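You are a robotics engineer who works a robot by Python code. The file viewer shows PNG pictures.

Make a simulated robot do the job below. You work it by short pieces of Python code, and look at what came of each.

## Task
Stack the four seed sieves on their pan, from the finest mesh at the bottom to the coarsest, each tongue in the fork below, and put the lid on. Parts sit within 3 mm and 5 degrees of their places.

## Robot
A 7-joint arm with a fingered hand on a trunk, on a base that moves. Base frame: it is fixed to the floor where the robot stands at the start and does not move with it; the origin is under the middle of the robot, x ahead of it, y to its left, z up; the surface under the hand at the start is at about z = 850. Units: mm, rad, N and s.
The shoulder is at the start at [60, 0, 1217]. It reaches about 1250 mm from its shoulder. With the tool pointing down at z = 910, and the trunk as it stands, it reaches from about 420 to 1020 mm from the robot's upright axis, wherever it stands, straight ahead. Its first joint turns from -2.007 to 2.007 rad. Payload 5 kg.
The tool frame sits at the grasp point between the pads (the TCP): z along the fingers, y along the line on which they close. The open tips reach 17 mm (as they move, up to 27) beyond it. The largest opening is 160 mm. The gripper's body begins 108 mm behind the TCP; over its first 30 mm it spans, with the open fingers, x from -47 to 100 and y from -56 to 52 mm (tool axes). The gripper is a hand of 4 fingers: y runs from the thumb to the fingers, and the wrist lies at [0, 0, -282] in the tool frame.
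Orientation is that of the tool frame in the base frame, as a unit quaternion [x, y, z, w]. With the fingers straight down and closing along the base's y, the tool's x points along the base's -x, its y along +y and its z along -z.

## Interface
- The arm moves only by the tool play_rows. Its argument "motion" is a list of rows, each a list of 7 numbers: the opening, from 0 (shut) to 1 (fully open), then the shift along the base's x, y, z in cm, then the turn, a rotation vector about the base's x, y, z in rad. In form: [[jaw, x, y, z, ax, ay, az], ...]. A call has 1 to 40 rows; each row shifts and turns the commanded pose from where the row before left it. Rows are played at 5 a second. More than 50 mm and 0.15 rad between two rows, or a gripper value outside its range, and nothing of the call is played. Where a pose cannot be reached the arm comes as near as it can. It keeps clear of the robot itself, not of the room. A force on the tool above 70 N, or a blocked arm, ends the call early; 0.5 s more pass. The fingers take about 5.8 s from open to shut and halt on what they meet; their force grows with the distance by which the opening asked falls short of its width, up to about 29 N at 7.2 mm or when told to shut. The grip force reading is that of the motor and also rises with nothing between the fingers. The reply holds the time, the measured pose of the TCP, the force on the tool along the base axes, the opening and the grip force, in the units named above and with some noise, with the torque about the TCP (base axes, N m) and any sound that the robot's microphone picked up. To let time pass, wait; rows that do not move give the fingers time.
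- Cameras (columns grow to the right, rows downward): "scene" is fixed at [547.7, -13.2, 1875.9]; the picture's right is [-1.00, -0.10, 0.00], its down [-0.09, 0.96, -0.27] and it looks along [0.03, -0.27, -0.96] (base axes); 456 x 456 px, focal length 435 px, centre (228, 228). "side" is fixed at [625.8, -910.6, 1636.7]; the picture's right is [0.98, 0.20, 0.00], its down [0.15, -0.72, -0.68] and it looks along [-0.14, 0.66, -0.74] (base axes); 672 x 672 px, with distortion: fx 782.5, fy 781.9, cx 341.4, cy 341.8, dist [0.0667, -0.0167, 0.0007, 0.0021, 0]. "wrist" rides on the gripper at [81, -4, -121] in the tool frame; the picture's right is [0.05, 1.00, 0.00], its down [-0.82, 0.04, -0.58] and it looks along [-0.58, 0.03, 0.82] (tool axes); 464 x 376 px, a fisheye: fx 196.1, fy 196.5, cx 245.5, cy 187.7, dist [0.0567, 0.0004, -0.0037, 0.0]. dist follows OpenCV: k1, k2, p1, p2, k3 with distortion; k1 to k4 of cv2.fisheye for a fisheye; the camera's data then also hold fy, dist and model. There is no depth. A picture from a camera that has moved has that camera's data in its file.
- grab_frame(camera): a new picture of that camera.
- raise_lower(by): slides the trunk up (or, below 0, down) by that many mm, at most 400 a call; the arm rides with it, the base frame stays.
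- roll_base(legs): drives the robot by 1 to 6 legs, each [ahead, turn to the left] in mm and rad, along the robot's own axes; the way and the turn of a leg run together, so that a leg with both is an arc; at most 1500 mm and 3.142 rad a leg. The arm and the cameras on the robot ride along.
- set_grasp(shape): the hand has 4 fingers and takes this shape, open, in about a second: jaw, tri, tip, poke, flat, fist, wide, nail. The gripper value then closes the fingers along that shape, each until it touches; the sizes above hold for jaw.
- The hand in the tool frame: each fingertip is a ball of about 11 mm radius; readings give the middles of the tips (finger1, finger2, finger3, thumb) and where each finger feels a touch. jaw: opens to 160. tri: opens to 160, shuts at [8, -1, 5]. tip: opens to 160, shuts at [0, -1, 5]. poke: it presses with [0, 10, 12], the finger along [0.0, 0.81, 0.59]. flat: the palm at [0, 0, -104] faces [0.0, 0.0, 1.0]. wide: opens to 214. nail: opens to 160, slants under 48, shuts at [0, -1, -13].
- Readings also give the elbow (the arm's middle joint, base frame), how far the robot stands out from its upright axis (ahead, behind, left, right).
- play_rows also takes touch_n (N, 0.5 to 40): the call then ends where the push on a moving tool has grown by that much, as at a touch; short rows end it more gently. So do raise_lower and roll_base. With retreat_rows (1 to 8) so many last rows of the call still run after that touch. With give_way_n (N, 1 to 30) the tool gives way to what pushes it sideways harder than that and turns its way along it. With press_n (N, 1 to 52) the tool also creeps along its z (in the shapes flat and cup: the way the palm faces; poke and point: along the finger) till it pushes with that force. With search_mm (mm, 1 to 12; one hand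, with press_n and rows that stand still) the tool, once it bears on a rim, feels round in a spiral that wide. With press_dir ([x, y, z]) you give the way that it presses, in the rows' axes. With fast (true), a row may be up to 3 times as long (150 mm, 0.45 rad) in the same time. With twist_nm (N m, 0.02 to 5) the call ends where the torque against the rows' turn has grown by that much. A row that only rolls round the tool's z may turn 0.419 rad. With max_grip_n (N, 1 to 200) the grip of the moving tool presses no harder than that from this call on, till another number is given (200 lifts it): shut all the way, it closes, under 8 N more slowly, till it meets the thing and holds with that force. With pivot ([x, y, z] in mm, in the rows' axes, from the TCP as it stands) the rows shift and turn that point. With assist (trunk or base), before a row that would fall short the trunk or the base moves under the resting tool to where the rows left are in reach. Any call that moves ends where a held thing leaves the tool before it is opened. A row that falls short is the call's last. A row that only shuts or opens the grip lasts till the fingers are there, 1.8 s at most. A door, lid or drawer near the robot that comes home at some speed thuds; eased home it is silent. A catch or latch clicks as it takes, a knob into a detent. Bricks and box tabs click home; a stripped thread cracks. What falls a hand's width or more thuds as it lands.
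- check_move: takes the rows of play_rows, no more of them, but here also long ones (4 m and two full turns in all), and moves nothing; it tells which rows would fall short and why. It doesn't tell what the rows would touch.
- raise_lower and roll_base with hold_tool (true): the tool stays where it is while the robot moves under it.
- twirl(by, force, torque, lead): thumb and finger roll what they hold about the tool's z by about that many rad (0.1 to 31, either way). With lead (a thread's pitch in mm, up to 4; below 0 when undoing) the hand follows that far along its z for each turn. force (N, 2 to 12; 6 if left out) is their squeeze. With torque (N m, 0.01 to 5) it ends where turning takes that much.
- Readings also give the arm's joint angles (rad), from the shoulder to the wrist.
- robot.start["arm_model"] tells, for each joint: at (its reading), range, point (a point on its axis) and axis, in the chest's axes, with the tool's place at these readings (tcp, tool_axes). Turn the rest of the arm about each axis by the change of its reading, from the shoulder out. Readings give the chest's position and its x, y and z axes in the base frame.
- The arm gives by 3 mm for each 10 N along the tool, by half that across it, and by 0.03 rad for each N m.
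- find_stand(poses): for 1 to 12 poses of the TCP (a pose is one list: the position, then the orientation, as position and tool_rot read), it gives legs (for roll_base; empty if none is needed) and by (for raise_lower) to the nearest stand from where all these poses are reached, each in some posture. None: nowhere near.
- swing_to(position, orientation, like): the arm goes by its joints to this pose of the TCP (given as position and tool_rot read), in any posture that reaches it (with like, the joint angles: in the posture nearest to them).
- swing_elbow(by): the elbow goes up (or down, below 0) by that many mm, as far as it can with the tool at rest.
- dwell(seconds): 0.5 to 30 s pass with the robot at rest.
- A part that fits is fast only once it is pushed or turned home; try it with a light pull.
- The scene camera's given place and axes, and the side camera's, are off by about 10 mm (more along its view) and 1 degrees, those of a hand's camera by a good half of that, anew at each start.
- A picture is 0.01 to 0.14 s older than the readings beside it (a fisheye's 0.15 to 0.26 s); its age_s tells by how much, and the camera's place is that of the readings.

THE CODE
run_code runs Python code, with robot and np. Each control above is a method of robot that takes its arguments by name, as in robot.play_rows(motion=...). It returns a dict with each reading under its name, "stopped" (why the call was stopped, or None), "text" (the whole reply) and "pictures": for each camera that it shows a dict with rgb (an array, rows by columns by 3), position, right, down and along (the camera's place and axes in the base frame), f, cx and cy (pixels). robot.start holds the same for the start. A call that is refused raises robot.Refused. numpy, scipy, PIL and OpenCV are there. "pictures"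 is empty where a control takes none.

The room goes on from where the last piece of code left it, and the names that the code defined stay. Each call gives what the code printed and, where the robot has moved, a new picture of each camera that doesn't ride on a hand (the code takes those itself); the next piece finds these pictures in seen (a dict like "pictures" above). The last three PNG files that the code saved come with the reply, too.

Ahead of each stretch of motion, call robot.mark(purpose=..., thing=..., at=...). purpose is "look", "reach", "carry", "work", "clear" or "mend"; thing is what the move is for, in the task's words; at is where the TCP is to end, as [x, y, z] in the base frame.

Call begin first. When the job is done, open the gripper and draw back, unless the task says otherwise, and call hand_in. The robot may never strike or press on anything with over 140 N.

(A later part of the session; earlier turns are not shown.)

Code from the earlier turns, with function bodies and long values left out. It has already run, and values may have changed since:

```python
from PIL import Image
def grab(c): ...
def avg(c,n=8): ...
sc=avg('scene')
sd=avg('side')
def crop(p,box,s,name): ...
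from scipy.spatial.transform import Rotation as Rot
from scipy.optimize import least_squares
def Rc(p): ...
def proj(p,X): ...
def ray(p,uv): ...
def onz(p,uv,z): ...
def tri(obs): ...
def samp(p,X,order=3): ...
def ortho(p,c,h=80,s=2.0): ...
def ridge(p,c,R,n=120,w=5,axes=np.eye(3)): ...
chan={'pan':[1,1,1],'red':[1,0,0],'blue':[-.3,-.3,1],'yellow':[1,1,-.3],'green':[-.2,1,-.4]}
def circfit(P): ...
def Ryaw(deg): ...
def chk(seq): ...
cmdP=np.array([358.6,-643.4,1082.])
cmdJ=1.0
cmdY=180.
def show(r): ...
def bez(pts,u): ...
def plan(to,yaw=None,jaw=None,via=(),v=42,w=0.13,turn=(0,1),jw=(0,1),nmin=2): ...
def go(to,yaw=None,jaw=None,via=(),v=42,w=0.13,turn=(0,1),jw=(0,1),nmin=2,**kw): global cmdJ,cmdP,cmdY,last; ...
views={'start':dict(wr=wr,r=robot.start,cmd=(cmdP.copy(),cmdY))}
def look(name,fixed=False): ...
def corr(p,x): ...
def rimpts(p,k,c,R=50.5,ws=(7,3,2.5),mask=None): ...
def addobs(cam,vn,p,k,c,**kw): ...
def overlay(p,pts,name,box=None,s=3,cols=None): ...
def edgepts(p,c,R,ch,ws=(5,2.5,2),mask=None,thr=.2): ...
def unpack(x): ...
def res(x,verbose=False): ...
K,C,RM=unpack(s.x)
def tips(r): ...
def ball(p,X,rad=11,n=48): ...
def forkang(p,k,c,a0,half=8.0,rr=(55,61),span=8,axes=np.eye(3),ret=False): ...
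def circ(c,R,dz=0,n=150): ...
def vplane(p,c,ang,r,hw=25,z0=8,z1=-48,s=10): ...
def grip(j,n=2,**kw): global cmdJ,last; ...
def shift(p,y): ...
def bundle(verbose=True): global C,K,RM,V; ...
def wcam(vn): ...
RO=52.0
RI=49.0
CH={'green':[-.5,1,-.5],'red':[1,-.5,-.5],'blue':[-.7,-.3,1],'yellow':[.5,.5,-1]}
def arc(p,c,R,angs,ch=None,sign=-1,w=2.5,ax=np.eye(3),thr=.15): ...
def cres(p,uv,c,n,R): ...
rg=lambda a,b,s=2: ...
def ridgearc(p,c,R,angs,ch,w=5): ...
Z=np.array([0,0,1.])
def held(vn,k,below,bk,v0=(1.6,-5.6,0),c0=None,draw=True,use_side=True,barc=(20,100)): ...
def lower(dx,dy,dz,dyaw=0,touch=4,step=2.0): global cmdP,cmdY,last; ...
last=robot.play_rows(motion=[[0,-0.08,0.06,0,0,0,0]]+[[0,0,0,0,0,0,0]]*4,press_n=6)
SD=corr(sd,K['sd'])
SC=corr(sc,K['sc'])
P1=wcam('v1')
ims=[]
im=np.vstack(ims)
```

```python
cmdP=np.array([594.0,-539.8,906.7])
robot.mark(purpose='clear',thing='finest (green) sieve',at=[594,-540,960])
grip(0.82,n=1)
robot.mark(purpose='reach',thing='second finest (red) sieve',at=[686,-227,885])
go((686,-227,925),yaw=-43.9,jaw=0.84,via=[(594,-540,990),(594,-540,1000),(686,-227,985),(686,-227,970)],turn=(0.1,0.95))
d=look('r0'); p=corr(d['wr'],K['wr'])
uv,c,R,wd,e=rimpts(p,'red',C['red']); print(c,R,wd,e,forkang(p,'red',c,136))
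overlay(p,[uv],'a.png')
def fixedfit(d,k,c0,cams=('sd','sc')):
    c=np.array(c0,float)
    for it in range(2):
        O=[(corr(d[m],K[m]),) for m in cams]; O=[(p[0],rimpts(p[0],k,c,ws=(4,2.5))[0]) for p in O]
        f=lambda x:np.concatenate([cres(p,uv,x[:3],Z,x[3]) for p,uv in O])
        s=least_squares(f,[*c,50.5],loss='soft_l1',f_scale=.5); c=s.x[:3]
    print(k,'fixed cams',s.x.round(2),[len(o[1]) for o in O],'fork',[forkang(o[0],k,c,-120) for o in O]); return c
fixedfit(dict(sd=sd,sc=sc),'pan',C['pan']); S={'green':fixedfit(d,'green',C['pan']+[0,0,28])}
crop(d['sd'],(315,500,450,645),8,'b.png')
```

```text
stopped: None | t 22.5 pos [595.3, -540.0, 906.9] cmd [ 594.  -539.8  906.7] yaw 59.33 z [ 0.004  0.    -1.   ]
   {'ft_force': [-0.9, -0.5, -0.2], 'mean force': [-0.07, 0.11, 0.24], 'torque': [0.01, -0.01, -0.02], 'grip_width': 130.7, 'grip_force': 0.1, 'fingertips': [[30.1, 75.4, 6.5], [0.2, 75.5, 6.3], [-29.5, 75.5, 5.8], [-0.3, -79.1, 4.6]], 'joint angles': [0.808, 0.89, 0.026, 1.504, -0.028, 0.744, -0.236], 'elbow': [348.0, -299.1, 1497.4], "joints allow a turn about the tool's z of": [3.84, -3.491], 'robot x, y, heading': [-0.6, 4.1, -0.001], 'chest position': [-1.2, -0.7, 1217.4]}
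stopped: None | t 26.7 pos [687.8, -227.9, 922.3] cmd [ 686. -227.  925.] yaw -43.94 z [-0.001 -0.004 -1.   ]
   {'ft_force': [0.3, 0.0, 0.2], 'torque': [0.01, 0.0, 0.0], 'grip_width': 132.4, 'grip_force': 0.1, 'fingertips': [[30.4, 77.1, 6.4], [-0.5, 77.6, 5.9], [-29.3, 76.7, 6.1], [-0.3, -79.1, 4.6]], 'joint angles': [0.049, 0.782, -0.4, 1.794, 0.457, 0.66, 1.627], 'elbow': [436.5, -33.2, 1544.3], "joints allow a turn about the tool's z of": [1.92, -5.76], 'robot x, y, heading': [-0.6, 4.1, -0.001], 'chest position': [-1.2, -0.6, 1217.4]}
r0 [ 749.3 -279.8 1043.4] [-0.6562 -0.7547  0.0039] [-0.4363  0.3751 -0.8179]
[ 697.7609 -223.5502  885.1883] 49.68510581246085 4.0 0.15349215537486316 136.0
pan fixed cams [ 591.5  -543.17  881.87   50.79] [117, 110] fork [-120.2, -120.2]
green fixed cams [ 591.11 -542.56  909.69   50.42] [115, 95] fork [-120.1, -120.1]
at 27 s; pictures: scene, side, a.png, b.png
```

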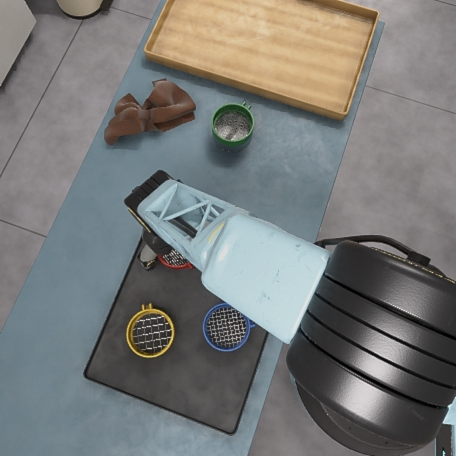

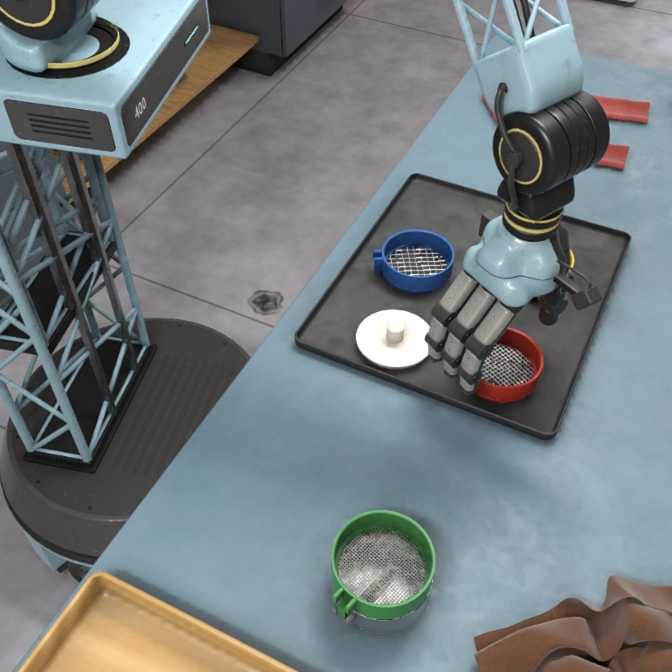

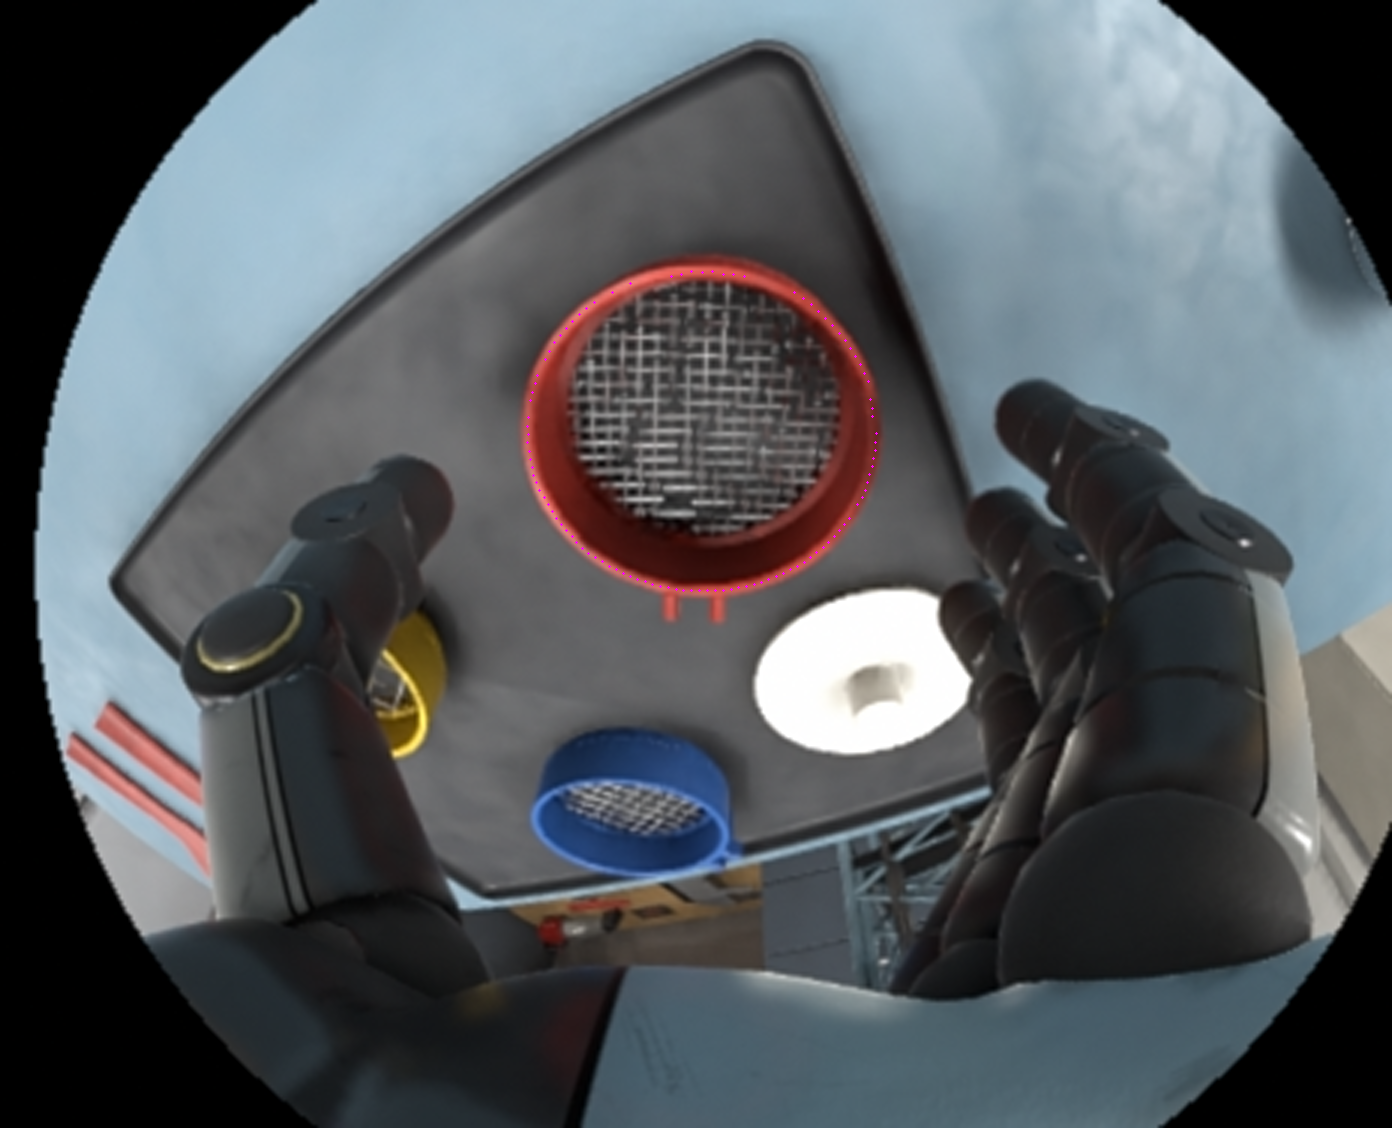

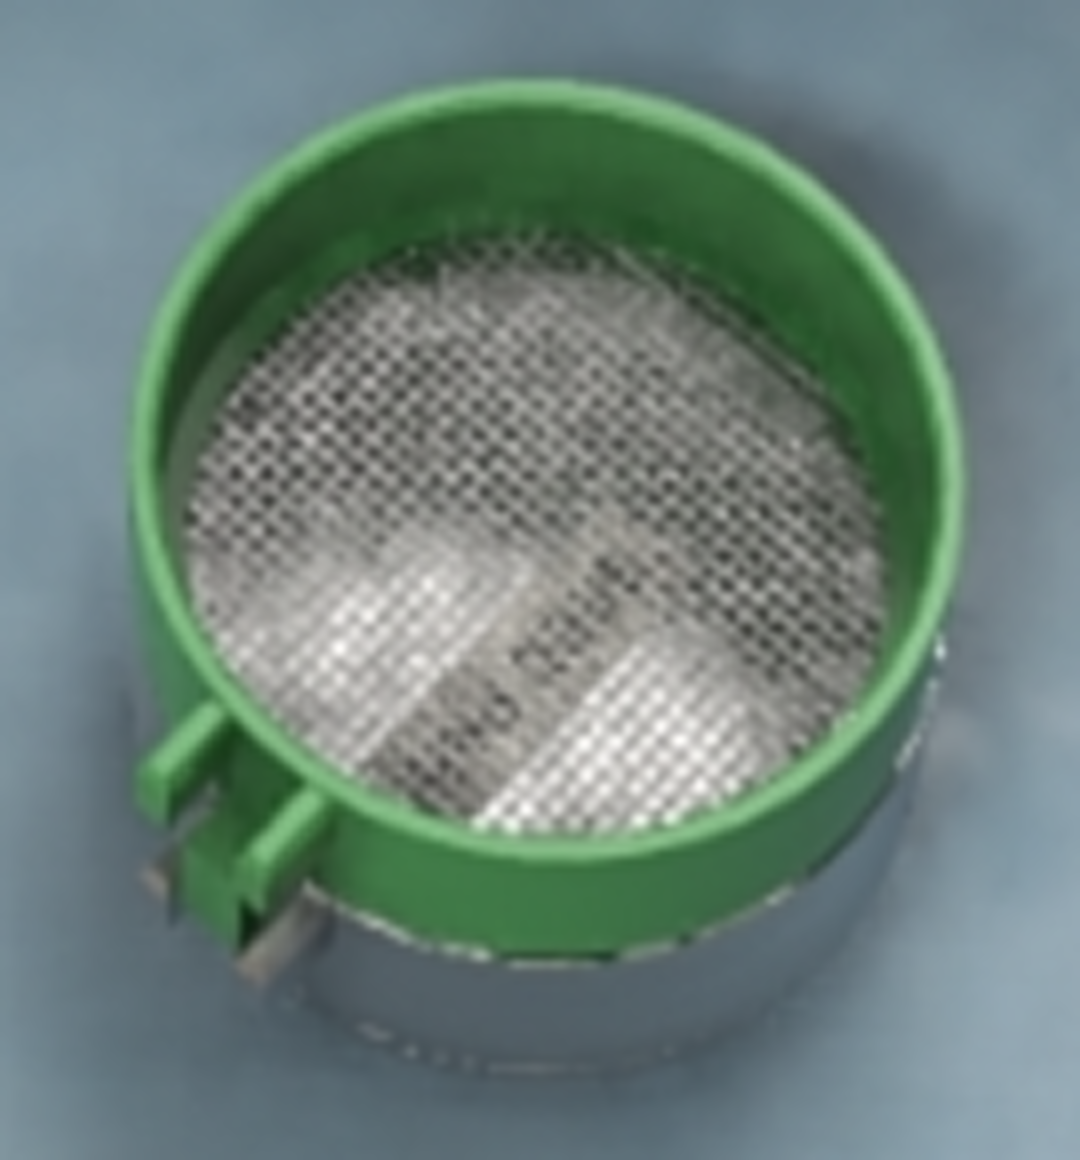

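```python
def incam(vn,k,c0):
    p=corr(views[vn]['wr'],K['wr']); uv,c,R,wd,e=rimpts(p,k,c0)
    c=p['position']+(c-p['position'])*50.5/R
    uv,c,R,wd,e=rimpts(p,k,c,ws=(3,)); c=p['position']+(c-p['position'])*50.5/R
    print(vn,k,c.round(1),'e %.2f n %d'%(e,len(uv)))
    return p,c,uv
p,c,uv=incam('v5','green',(600,54,885)); REF=Rc(p)@(c-p['position']); print(REF)
def need(vn,k,c0):
    p,c,uv=incam(vn,k,c0); dl=c-(p['position']+Rc(p).T@REF); print('need',dl.round(1)); return dl,p,c,uv
dl,p,c,uv=need('r0','red',(697,-223,884))
robot.mark(purpose='reach',thing='second finest (red) sieve',at=[float(v) for v in cmdP+dl])
go(cmdP+dl,via=[cmdP+dl*[1,1,.3]],v=20)
d=look('r1'); dl,p,c,uv=need('r1','red',c)
if np.linalg.norm(dl)<3.5:
    grip(0.0,n=2,max_grip_n=15)
    d=look('r2'); dl,p,c,uv=need('r2','red',c); print(forkang(p,'red',c,136))
overlay(p,[uv],'a.png')
```

```text
v5 green [600.   55.  886.6] e 0.29 n 107
[ -7.7458  -4.7501 134.9037]
r0 red [ 697.  -222.7  882.7] e 0.18 n 107
need [  4.6  -1.1 -41.3]
stopped: None | t 28.0 pos [691.9, -228.0, 882.3] cmd [ 690.6 -228.1  883.7] yaw -43.79 z [-0.005 -0.007 -1.   ]
   {'ft_force': [1.2, 0.4, 2.7], 'torque': [-0.12, 0.2, -0.02], 'grip_width': 132.4, 'grip_force': 0.0, 'fingertips': [[30.4, 77.1, 6.4], [-0.5, 77.6, 5.9], [-29.3, 76.7, 6.1], [-0.3, -79.1, 4.6]], 'touch': [None, [-3.8, 83.9, 17.2], None, None], 'joint angles': [0.068, 0.845, -0.374, 1.775, 0.482, 0.614, 1.609], 'elbow': [456.6, -43.0, 1517.7], "joints allow a turn about the tool's z of": [1.92, -5.76], 'robot x, y, heading': [-0.6, 4.1, -0.001], 'chest position': [-1.2, -0.5, 1217.4]}
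r1 [ 752.6 -281.4 1004.3] [-0.6532 -0.7572  0.0069] [-0.4402  0.3724 -0.817 ]
r1 red [ 695.  -222.5  885.6] e 0.14 n 105
need [-0.1  1.1  0.6]
stopped: None | t 30.7 pos [690.9, -229.0, 882.1] cmd [ 690.6 -228.1  883.7] yaw -43.90 z [-0.003 -0.007 -1.   ]
   {'ft_force': [-1.3, -1.7, 1.1], 'mean force': [-0.57, -0.76, 1.35], 'torque': [-0.13, 0.09, -0.03], 'grip_width': 94.1, 'grip_force': 15.1, 'fingertips': [[30.3, 60.2, 5.8], [0.1, 58.8, 6.1], [-29.8, 51.5, 6.4], [0.1, -63.2, 3.9]], 'touch': [[25.4, 62.4, 18.0], [-1.2, 51.3, 6.0], [-27.2, 44.4, 5.9], [-0.7, -52.2, 4.4]], 'joint angles': [0.068, 0.846, -0.374, 1.775, 0.482, 0.611, 1.609], 'elbow': [456.6, -43.0, 1517.7], "joints allow a turn about the tool's z of": [1.92, -5.76], 'robot x, y, heading': [-0.6, 4.1, -0.001], 'chest position': [-1.2, -0.6, 1217.4]}
r2 [ 752.2 -282.1 1003.8] [-0.6548 -0.7558  0.0074] [-0.4391  0.3725 -0.8176]
r2 red [ 693.9 -224.4  885.6] e 0.12 n 101
need [-1.  -0.1  1.2]
135.5
at 31 s; pictures: scene, side, a.png
```

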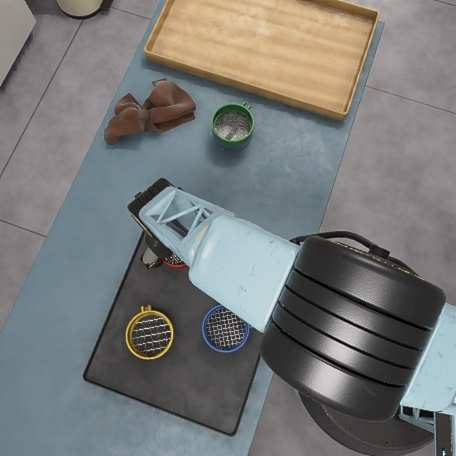

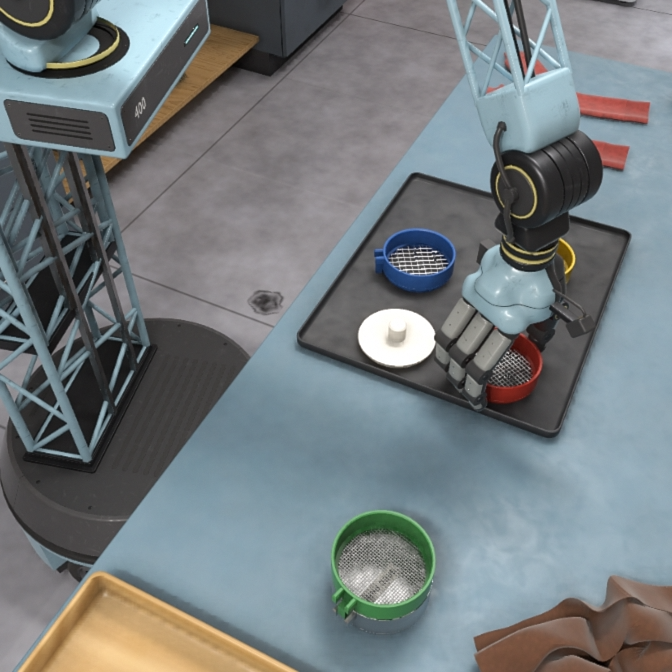

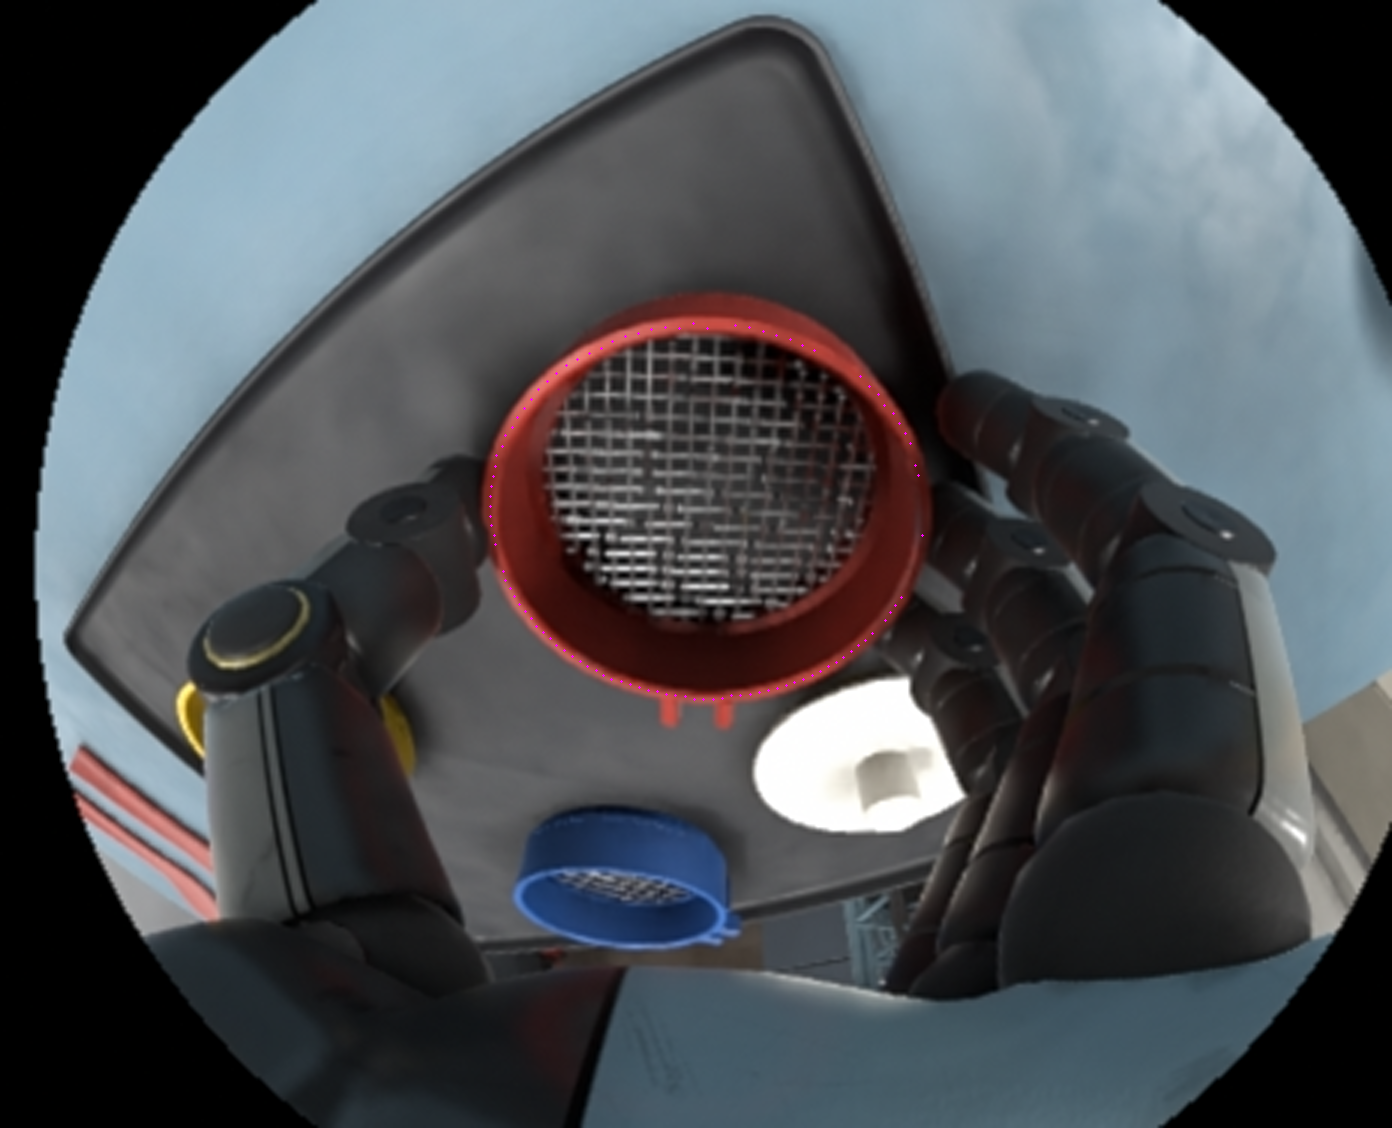

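```python
robot.mark(purpose='carry',thing='second finest (red) sieve',at=[594,-540,934])
go(cmdP+[0,0,14],v=5)
d=look('r3'); dl,p,c,uv=need('r3','red',c+[0,0,14]); print(forkang(p,'red',c,136))
overlay(p,[uv],'a.png',(100,60,400,300),4)
```

```text
stopped: None | t 32.0 pos [690.1, -227.1, 895.8] cmd [ 690.6 -228.1  897.7] yaw -43.79 z [ 0.    -0.004 -1.   ]
   {'ft_force': [0.1, -0.4, -1.2], 'torque': [0.01, 0.01, -0.01], 'grip_width': 91.7, 'grip_force': 15.6, 'fingertips': [[30.2, 55.0, 5.4], [0.1, 58.8, 6.1], [-30.0, 52.4, 6.1], [0.1, -63.2, 3.9]], 'touch': [None, [-0.9, 50.9, 6.4], [-27.6, 43.8, 6.3], [-0.9, -52.9, 3.9]], 'joint angles': [0.061, 0.824, -0.382, 1.782, 0.476, 0.628, 1.613], 'elbow': [452.7, -40.0, 1526.1], "joints allow a turn about the tool's z of": [1.92, -5.76], 'robot x, y, heading': [-0.6, 4.1, -0.001], 'chest position': [-1.3, -0.6, 1217.4]}
r3 [ 752.1 -280.7 1018.3] [-0.6544 -0.7562  0.003 ] [-0.4368  0.3747 -0.8177]
r3 red [ 694.2 -222.6  900.1] e 0.15 n 92
need [-0.9 -0.1  1.2]
135.7
at 32 s; pictures: scene, side, a.png
```

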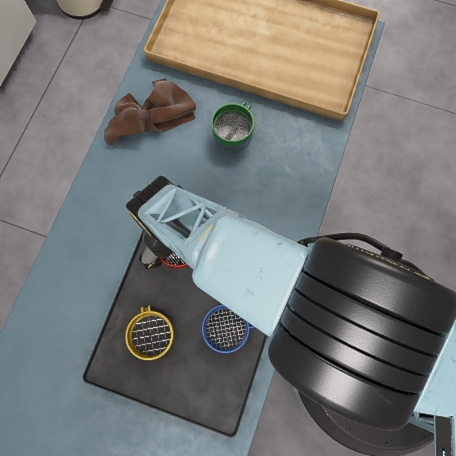

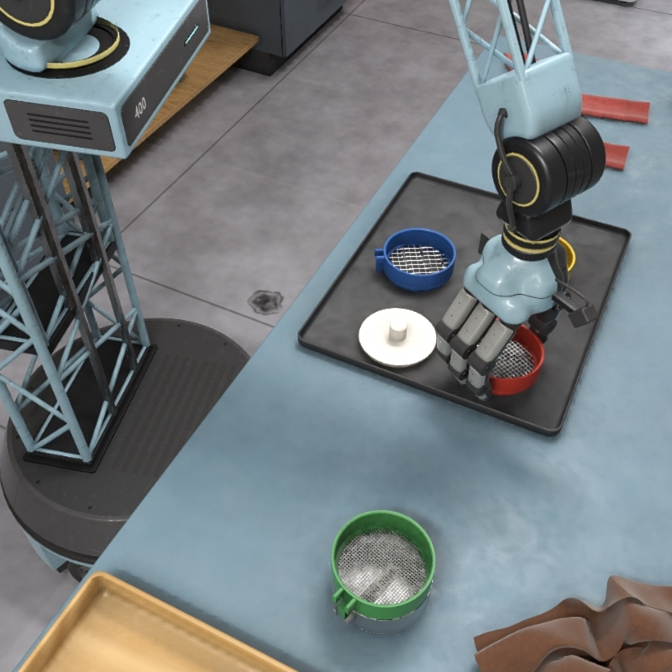

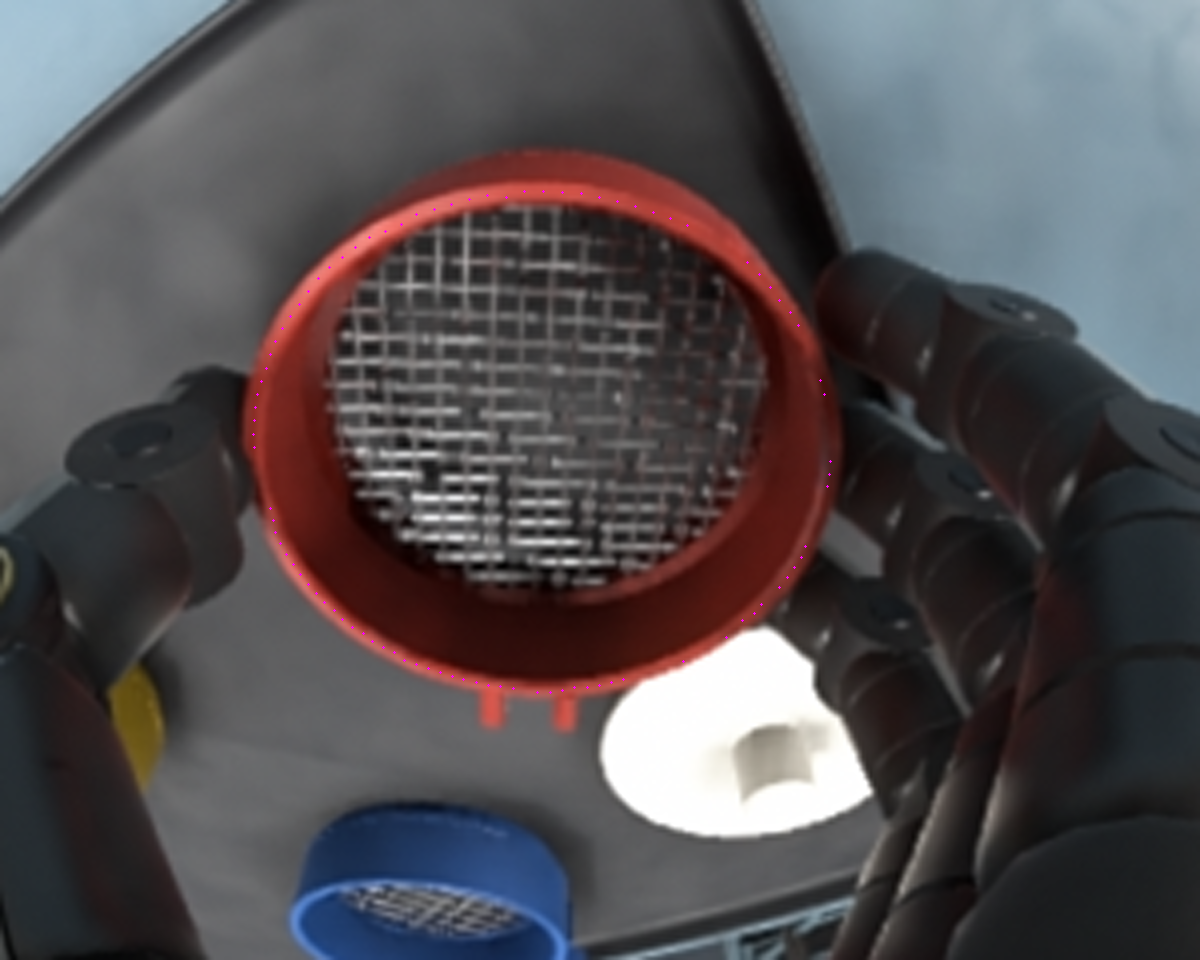

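```python
go((593.8,-539.2,953),yaw=60.2,via=[(690.6,-228,985),(690.6,-228,1000),(594,-539,1000),(594,-539,990)],turn=(0.08,0.95))
d=look('r4'); c,ax,pw,ps=held('r4','red',S['green'],'green',barc=(28,92))
```

```text
stopped: None | t 36.0 pos [595.9, -540.1, 951.5] cmd [ 593.8 -539.2  953. ] yaw 60.41 z [ 0.001 -0.002 -1.   ]
   {'ft_force': [-0.4, -1.0, -0.1], 'torque': [-0.02, -0.02, -0.01], 'grip_width': 91.6, 'grip_force': 14.6, 'fingertips': [[30.2, 55.0, 5.4], [0.1, 58.8, 6.1], [-30.0, 52.4, 6.1], [0.3, -62.4, 3.7]], 'touch': [None, [-1.4, 50.9, 6.0], [-27.2, 43.8, 6.0], [-1.4, -53.3, 3.5]], 'joint angles': [0.798, 0.829, 0.012, 1.508, -0.017, 0.803, -0.26], 'elbow': [337.3, -285.1, 1522.4], "joints allow a turn about the tool's z of": [3.84, -3.316], 'robot x, y, heading': [-0.6, 4.1, -0.001], 'chest position': [-1.2, -0.8, 1217.0]}
r4 [ 631.3 -467.4 1072.8] [ 0.8937 -0.4489 -0.0002] [-0.2605 -0.5183 -0.8146]
centre [ 590.9  -544.14  957.6 ] tilt deg [-0.02  0.91] view [ 2.9567 -6.146   1.1634 -0.0005  0.0081  0.0002] H 26.7 [(98, -0.09), (25, -0.25), (36, 0.01), (29, 1.05), (27, 0.41), (36, -0.12), (17, 0.01), (12, -0.52)]
skirt - below [-0.74 -1.58 14.92] fork -115.6 -119.6
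at 36 s; pictures: scene, side, a.png, b.png
```

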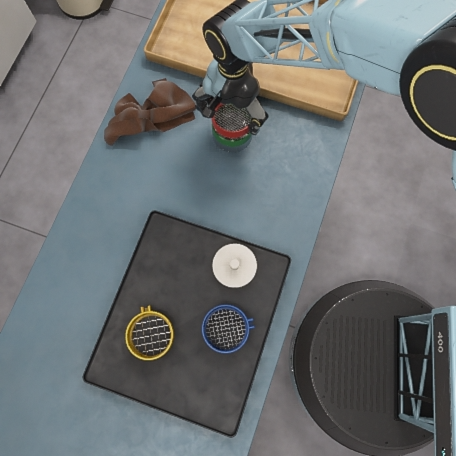

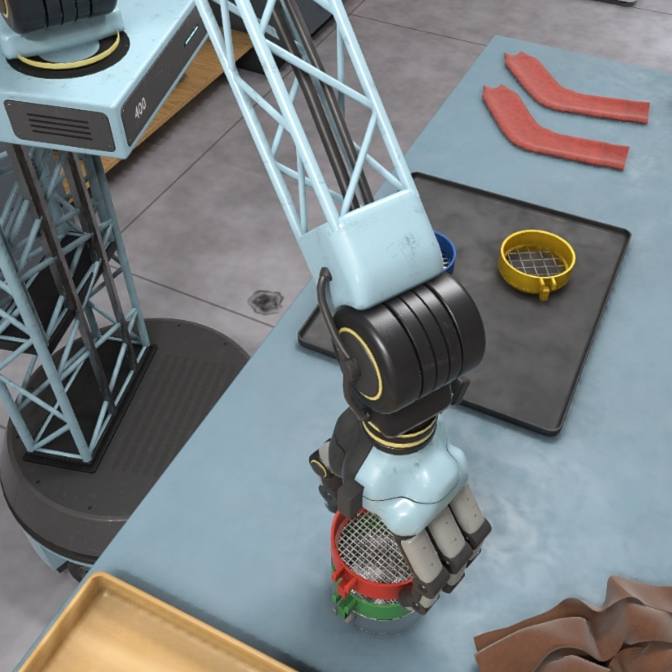

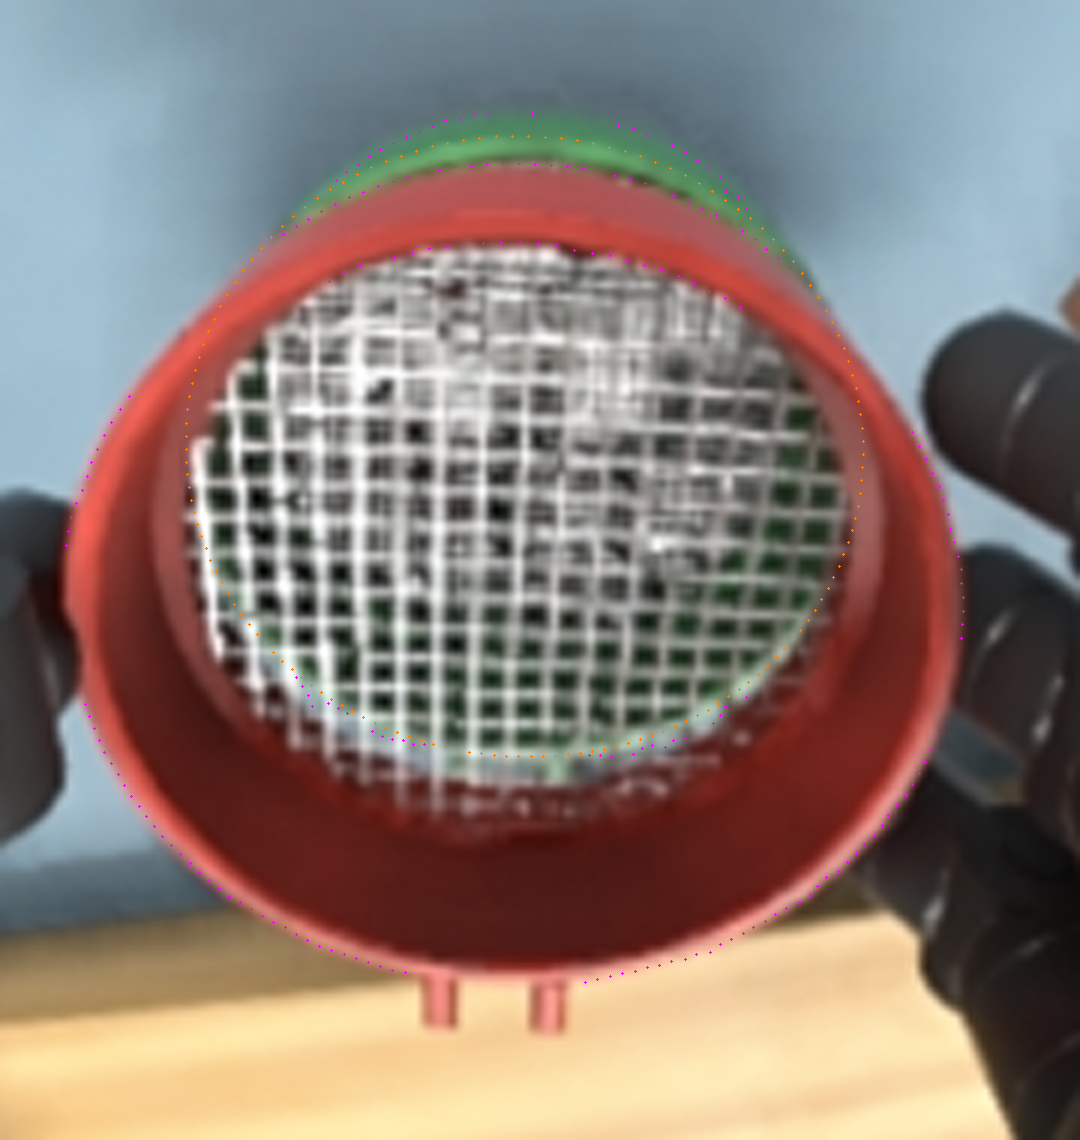

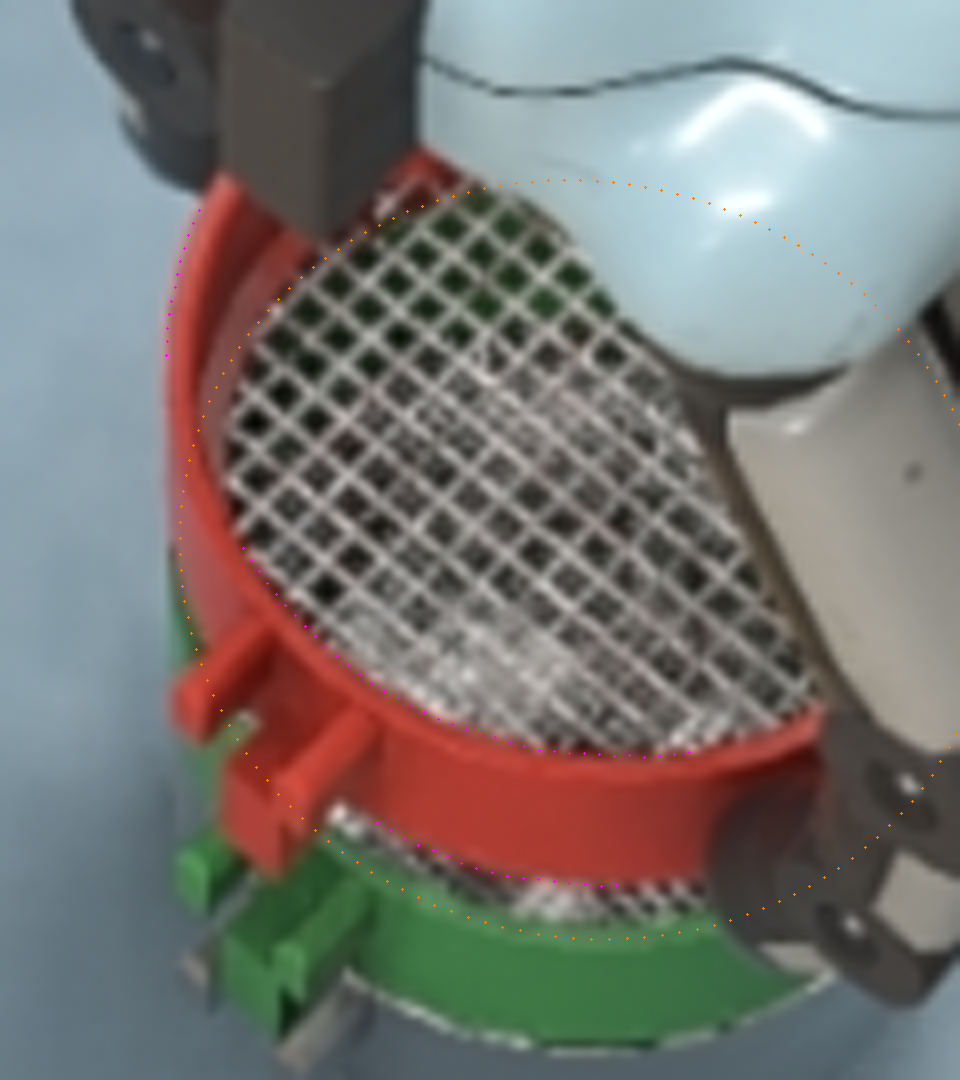

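```python
for k in CH: chan[k+'c']=CH[k]
def held(vn,k,below,bk,v0=(2,-6,0),c0=None,draw=True,barc=(36,84),far=True,near=True):
    d=views[vn]; pw0=corr(d['wr'],K['wr']); ps=corr(d['sd'],K['sd']); pc=corr(d['sc'],K['sc'])
    R=Rot.from_quat(d['r']['tool_rot'])
    c=np.array(d['r']['position'])+R.apply([-.5,-5.5,-3])+v0 if c0 is None else np.array(c0,float)
    x=np.r_[c,0,0,v0,np.zeros(3),27,0.2]
    for w in(3.5,2.5,1.8):
        ax=Rot.from_rotvec([x[3],x[4],0]).as_matrix().T; n=ax[2]; c=x[:3]; pw=shift(pw0,x[5:11]); ch=CH[k]; H=x[11]
        E=[('w',0,RO,arc(pw,c,RO,np.r_[rg(158,226),rg(254,322),rg(112,135),rg(-20,10)],ch,-1,w,ax)),
           ('w',0,RI,arc(pw,c,RI,rg(36,84),ch,1,w,ax)),
           ('w',1,RO,arc(pw,c-n*H,RO,rg(25,95),ch,-1,w,ax)),
           ('s',0,RI,arc(ps,c,RI,rg(222,292),ch,1,w+1,ax)),
           ('s',1,RO,arc(ps,c-n*H,RO,rg(252,285),ch,-1,w+1,ax)),
           ('s',0,RO,arc(ps,c,RO,rg(170,192),ch,-1,w+1,ax)),
           ('c',0,RI,arc(pc,c,RI,rg(55,125,4),ch,1,w+1.5,ax)),
           ('c',1,RO,arc(pc,c-n*H,RO,rg(45,125,4),ch,-1,w+1.5,ax))]
        if near: E+=[('w',3,RO,arc(pw,below-Z*H,RO,rg(*barc),CH[bk],-1,w))]
        if far: E+=[('w',2,RO,arc(pw,below,RO,np.r_[rg(196,224),rg(256,288)],CH[bk],-1,w))]
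        def f(x,parts=False):
            n=Rot.from_rotvec([x[3],x[4],0]).apply([0,0,1]); P=dict(w=shift(pw0,x[5:11]),s=ps,c=pc)
            o=[cres(P[cam],uv,below-Z*x[11]*(m-2) if m>=2 else x[:3]-n*x[11]*m,Z if m>=2 else n,Rr+x[12]*(1 if Rr==RO else -1)) if len(uv) else np.zeros(1) for cam,m,Rr,uv in E]
            if parts: return o
            return np.concatenate(o+[x[5:11]/[8,8,4,.002,.002,.003],x[3:5]/.03,[(x[11]-27)/1.]])
        s=least_squares(f,x,x_scale='jac',loss='soft_l1',f_scale=.5); x=s.x
    print('centre',x[:3].round(2),'tilt deg',np.degrees(x[3:5]).round(2),'view',x[5:11].round(4),'H,b',x[11:].round(2),[(len(o),round(float(np.median(o)),2)) for o in f(x,True)])
    ax=Rot.from_rotvec([x[3],x[4],0]).as_matrix().T; n=ax[2]; c=x[:3]; pw=shift(pw0,x[5:11])
    off=c-n*28-below; fa=[forkang(pw,k+'c',c,-120,axes=ax),forkang(ps,k,c,-120,axes=ax)]
    print('from seat',off.round(2),'fork',fa)
    if draw:
        for p,cam,nm,box,sc_ in((pw,'w','a.png',(150,70,330,260),5),(ps,'s','b.png',None,7)):
            if box is None:
                u=proj(ps,c)[0].astype(int); box=(u[0]-75,u[1]-45,u[0]+45,u[1]+100)
            overlay(p,[e[3] for e in E if e[0]==cam]+[proj(p,circ(below,50.5))],nm,box,sc_,cols=[(255,0,255)]*sum(e[0]==cam for e in E)+[(255,128,0)])
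    return off,fa
held('r4','red',S['green'],'green',far=False,near=False)
off,fa=held('r4','red',S['green'],'green')
print('check on seated green:'); held('g4','green',C['pan'],'pan',far=False,near=False,draw=False)
```

```text
centre [ 591.   -542.73  956.04] tilt deg [0.7  0.14] view [ 2.3339 -4.5948 -0.4738  0.0005 -0.0001  0.    ] H,b [29.34 -0.21] [(98, 0.01), (25, 0.08), (36, 0.01), (36, 0.07), (17, -0.1), (12, 0.1), (18, -0.32), (21, 0.21)]
from seat [-0.18  0.18 18.35] fork [-119.9, -119.8]
centre [ 591.08 -542.85  956.08] tilt deg [0.43 0.01] view [ 2.4667 -4.6966 -0.392  -0.0007 -0.0006  0.    ] H,b [29.32 -0.17] [(98, -0.02), (25, -0.03), (36, -0.03), (36, 0.07), (17, -0.22), (12, 0.13), (18, -0.23), (21, 0.31), (25, 0.13), (19, 0.0)]
from seat [-0.03 -0.08 18.39] fork [-119.8, -119.9]
check on seated green:
centre [ 591.28 -542.15  909.42] tilt deg [-0.18 -0.11] view [ 3.2905 -5.3472 -0.8324  0.0001  0.0001  0.    ] H,b [27.03 -0.04] [(98, -0.05), (25, -0.05), (36, 0.04), (36, 0.06), (17, -0.06), (12, -0.02), (18, -0.04), (21, 0.04)]
from seat [-0.06  0.98 -0.57] fork [-119.5, -119.7]
at 36 s; pictures: a.png, b.png
```

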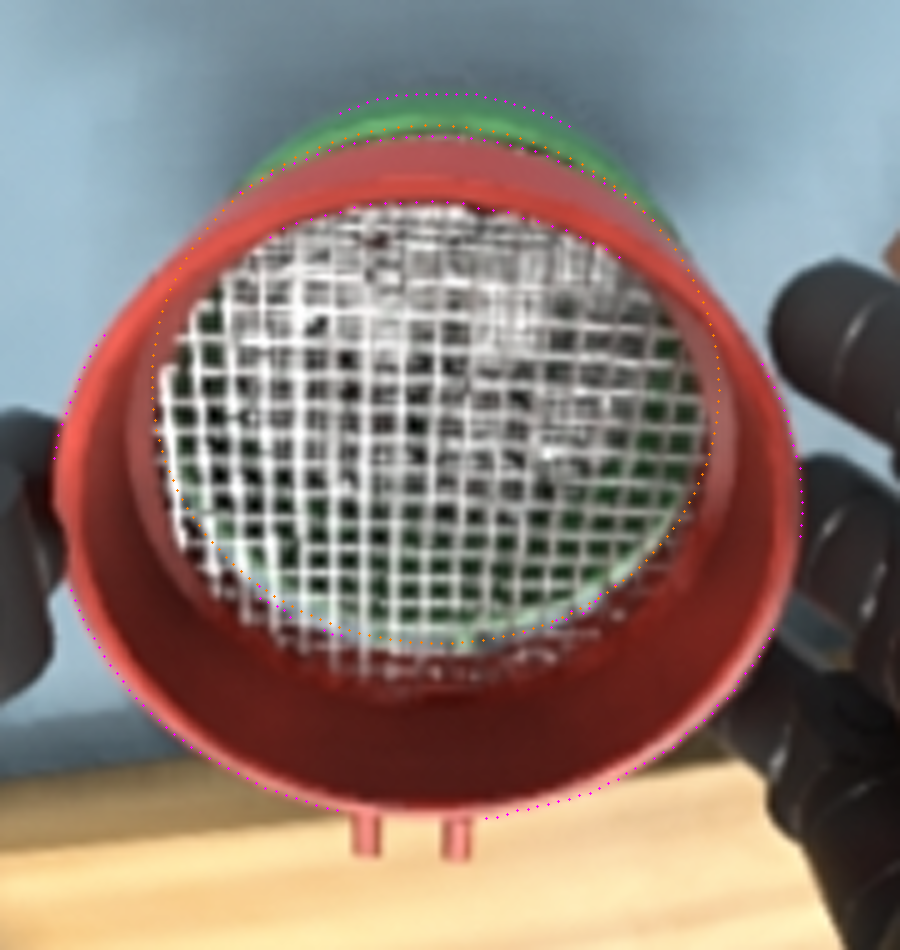

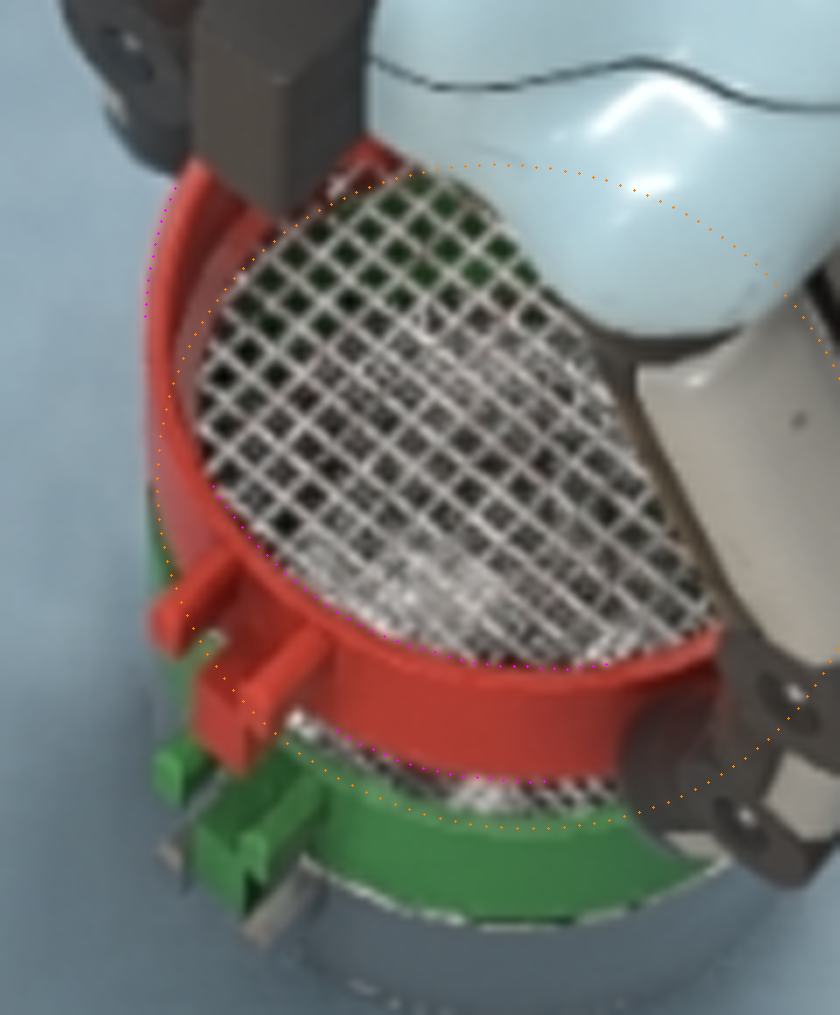

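```python
robot.mark(purpose='carry',thing='second finest (red) sieve',at=[595,-540,933])
lower(0,-0.2,23,dyaw=-0.2,touch=5,step=2.5)
d=look('r5'); off,fa=held('r5','red',S['green'],'green',far=False,near=False)
```

```text
stopped: stopped in row 10: the force on the tool changed by as much as was asked; the commanded pose now lies on the row's line, as far along as the tool got | t 38.5 pos [595.4, -539.1, 932.6] cmd [ 593.8 -539.4  932.6] yaw 60.26 z [ 0.    -0.004 -1.   ]
   {'ft_force': [-0.7, 0.3, 2.0], 'torque': [-0.06, -0.09, -0.01], 'grip_width': 91.5, 'grip_force': 14.7, 'fingertips': [[30.2, 55.0, 5.4], [0.1, 58.8, 6.1], [-30.0, 52.4, 6.1], [0.3, -62.4, 3.7]], 'touch': [None, [-1.2, 51.1, 5.9], [-27.1, 44.3, 5.8], [-1.2, -53.2, 3.9]], 'joint angles': [0.796, 0.852, 0.01, 1.513, -0.016, 0.773, -0.258], 'elbow': [341.6, -287.6, 1513.3], "joints allow a turn about the tool's z of": [4.014, -3.316], 'robot x, y, heading': [-0.6, 4.1, -0.001], 'chest position': [-1.3, -0.6, 1216.9], 'stopped in row 10': "the force on the tool changed by as much as was asked; the commanded pose now lies on the row's line, as far along as the tool got"}
r5 [ 629.  -466.  1055.2] [ 0.8932 -0.4496  0.0027] [-0.2595 -0.5204 -0.8135]
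centre [ 590.64 -542.56  938.92] tilt deg [ 0.32 -0.2 ] view [ 4.1507 -5.5175 -0.2963  0.0005  0.      0.    ] H,b [29.07 -0.15] [(98, -0.04), (25, -0.04), (36, 0.06), (36, 0.06), (17, -0.13), (12, 0.04), (18, -0.14), (21, 0.16)]
from seat [-0.38  0.16  1.23] fork [-119.6, -119.8]
at 39 s; pictures: scene, side, a.png, b.png
```

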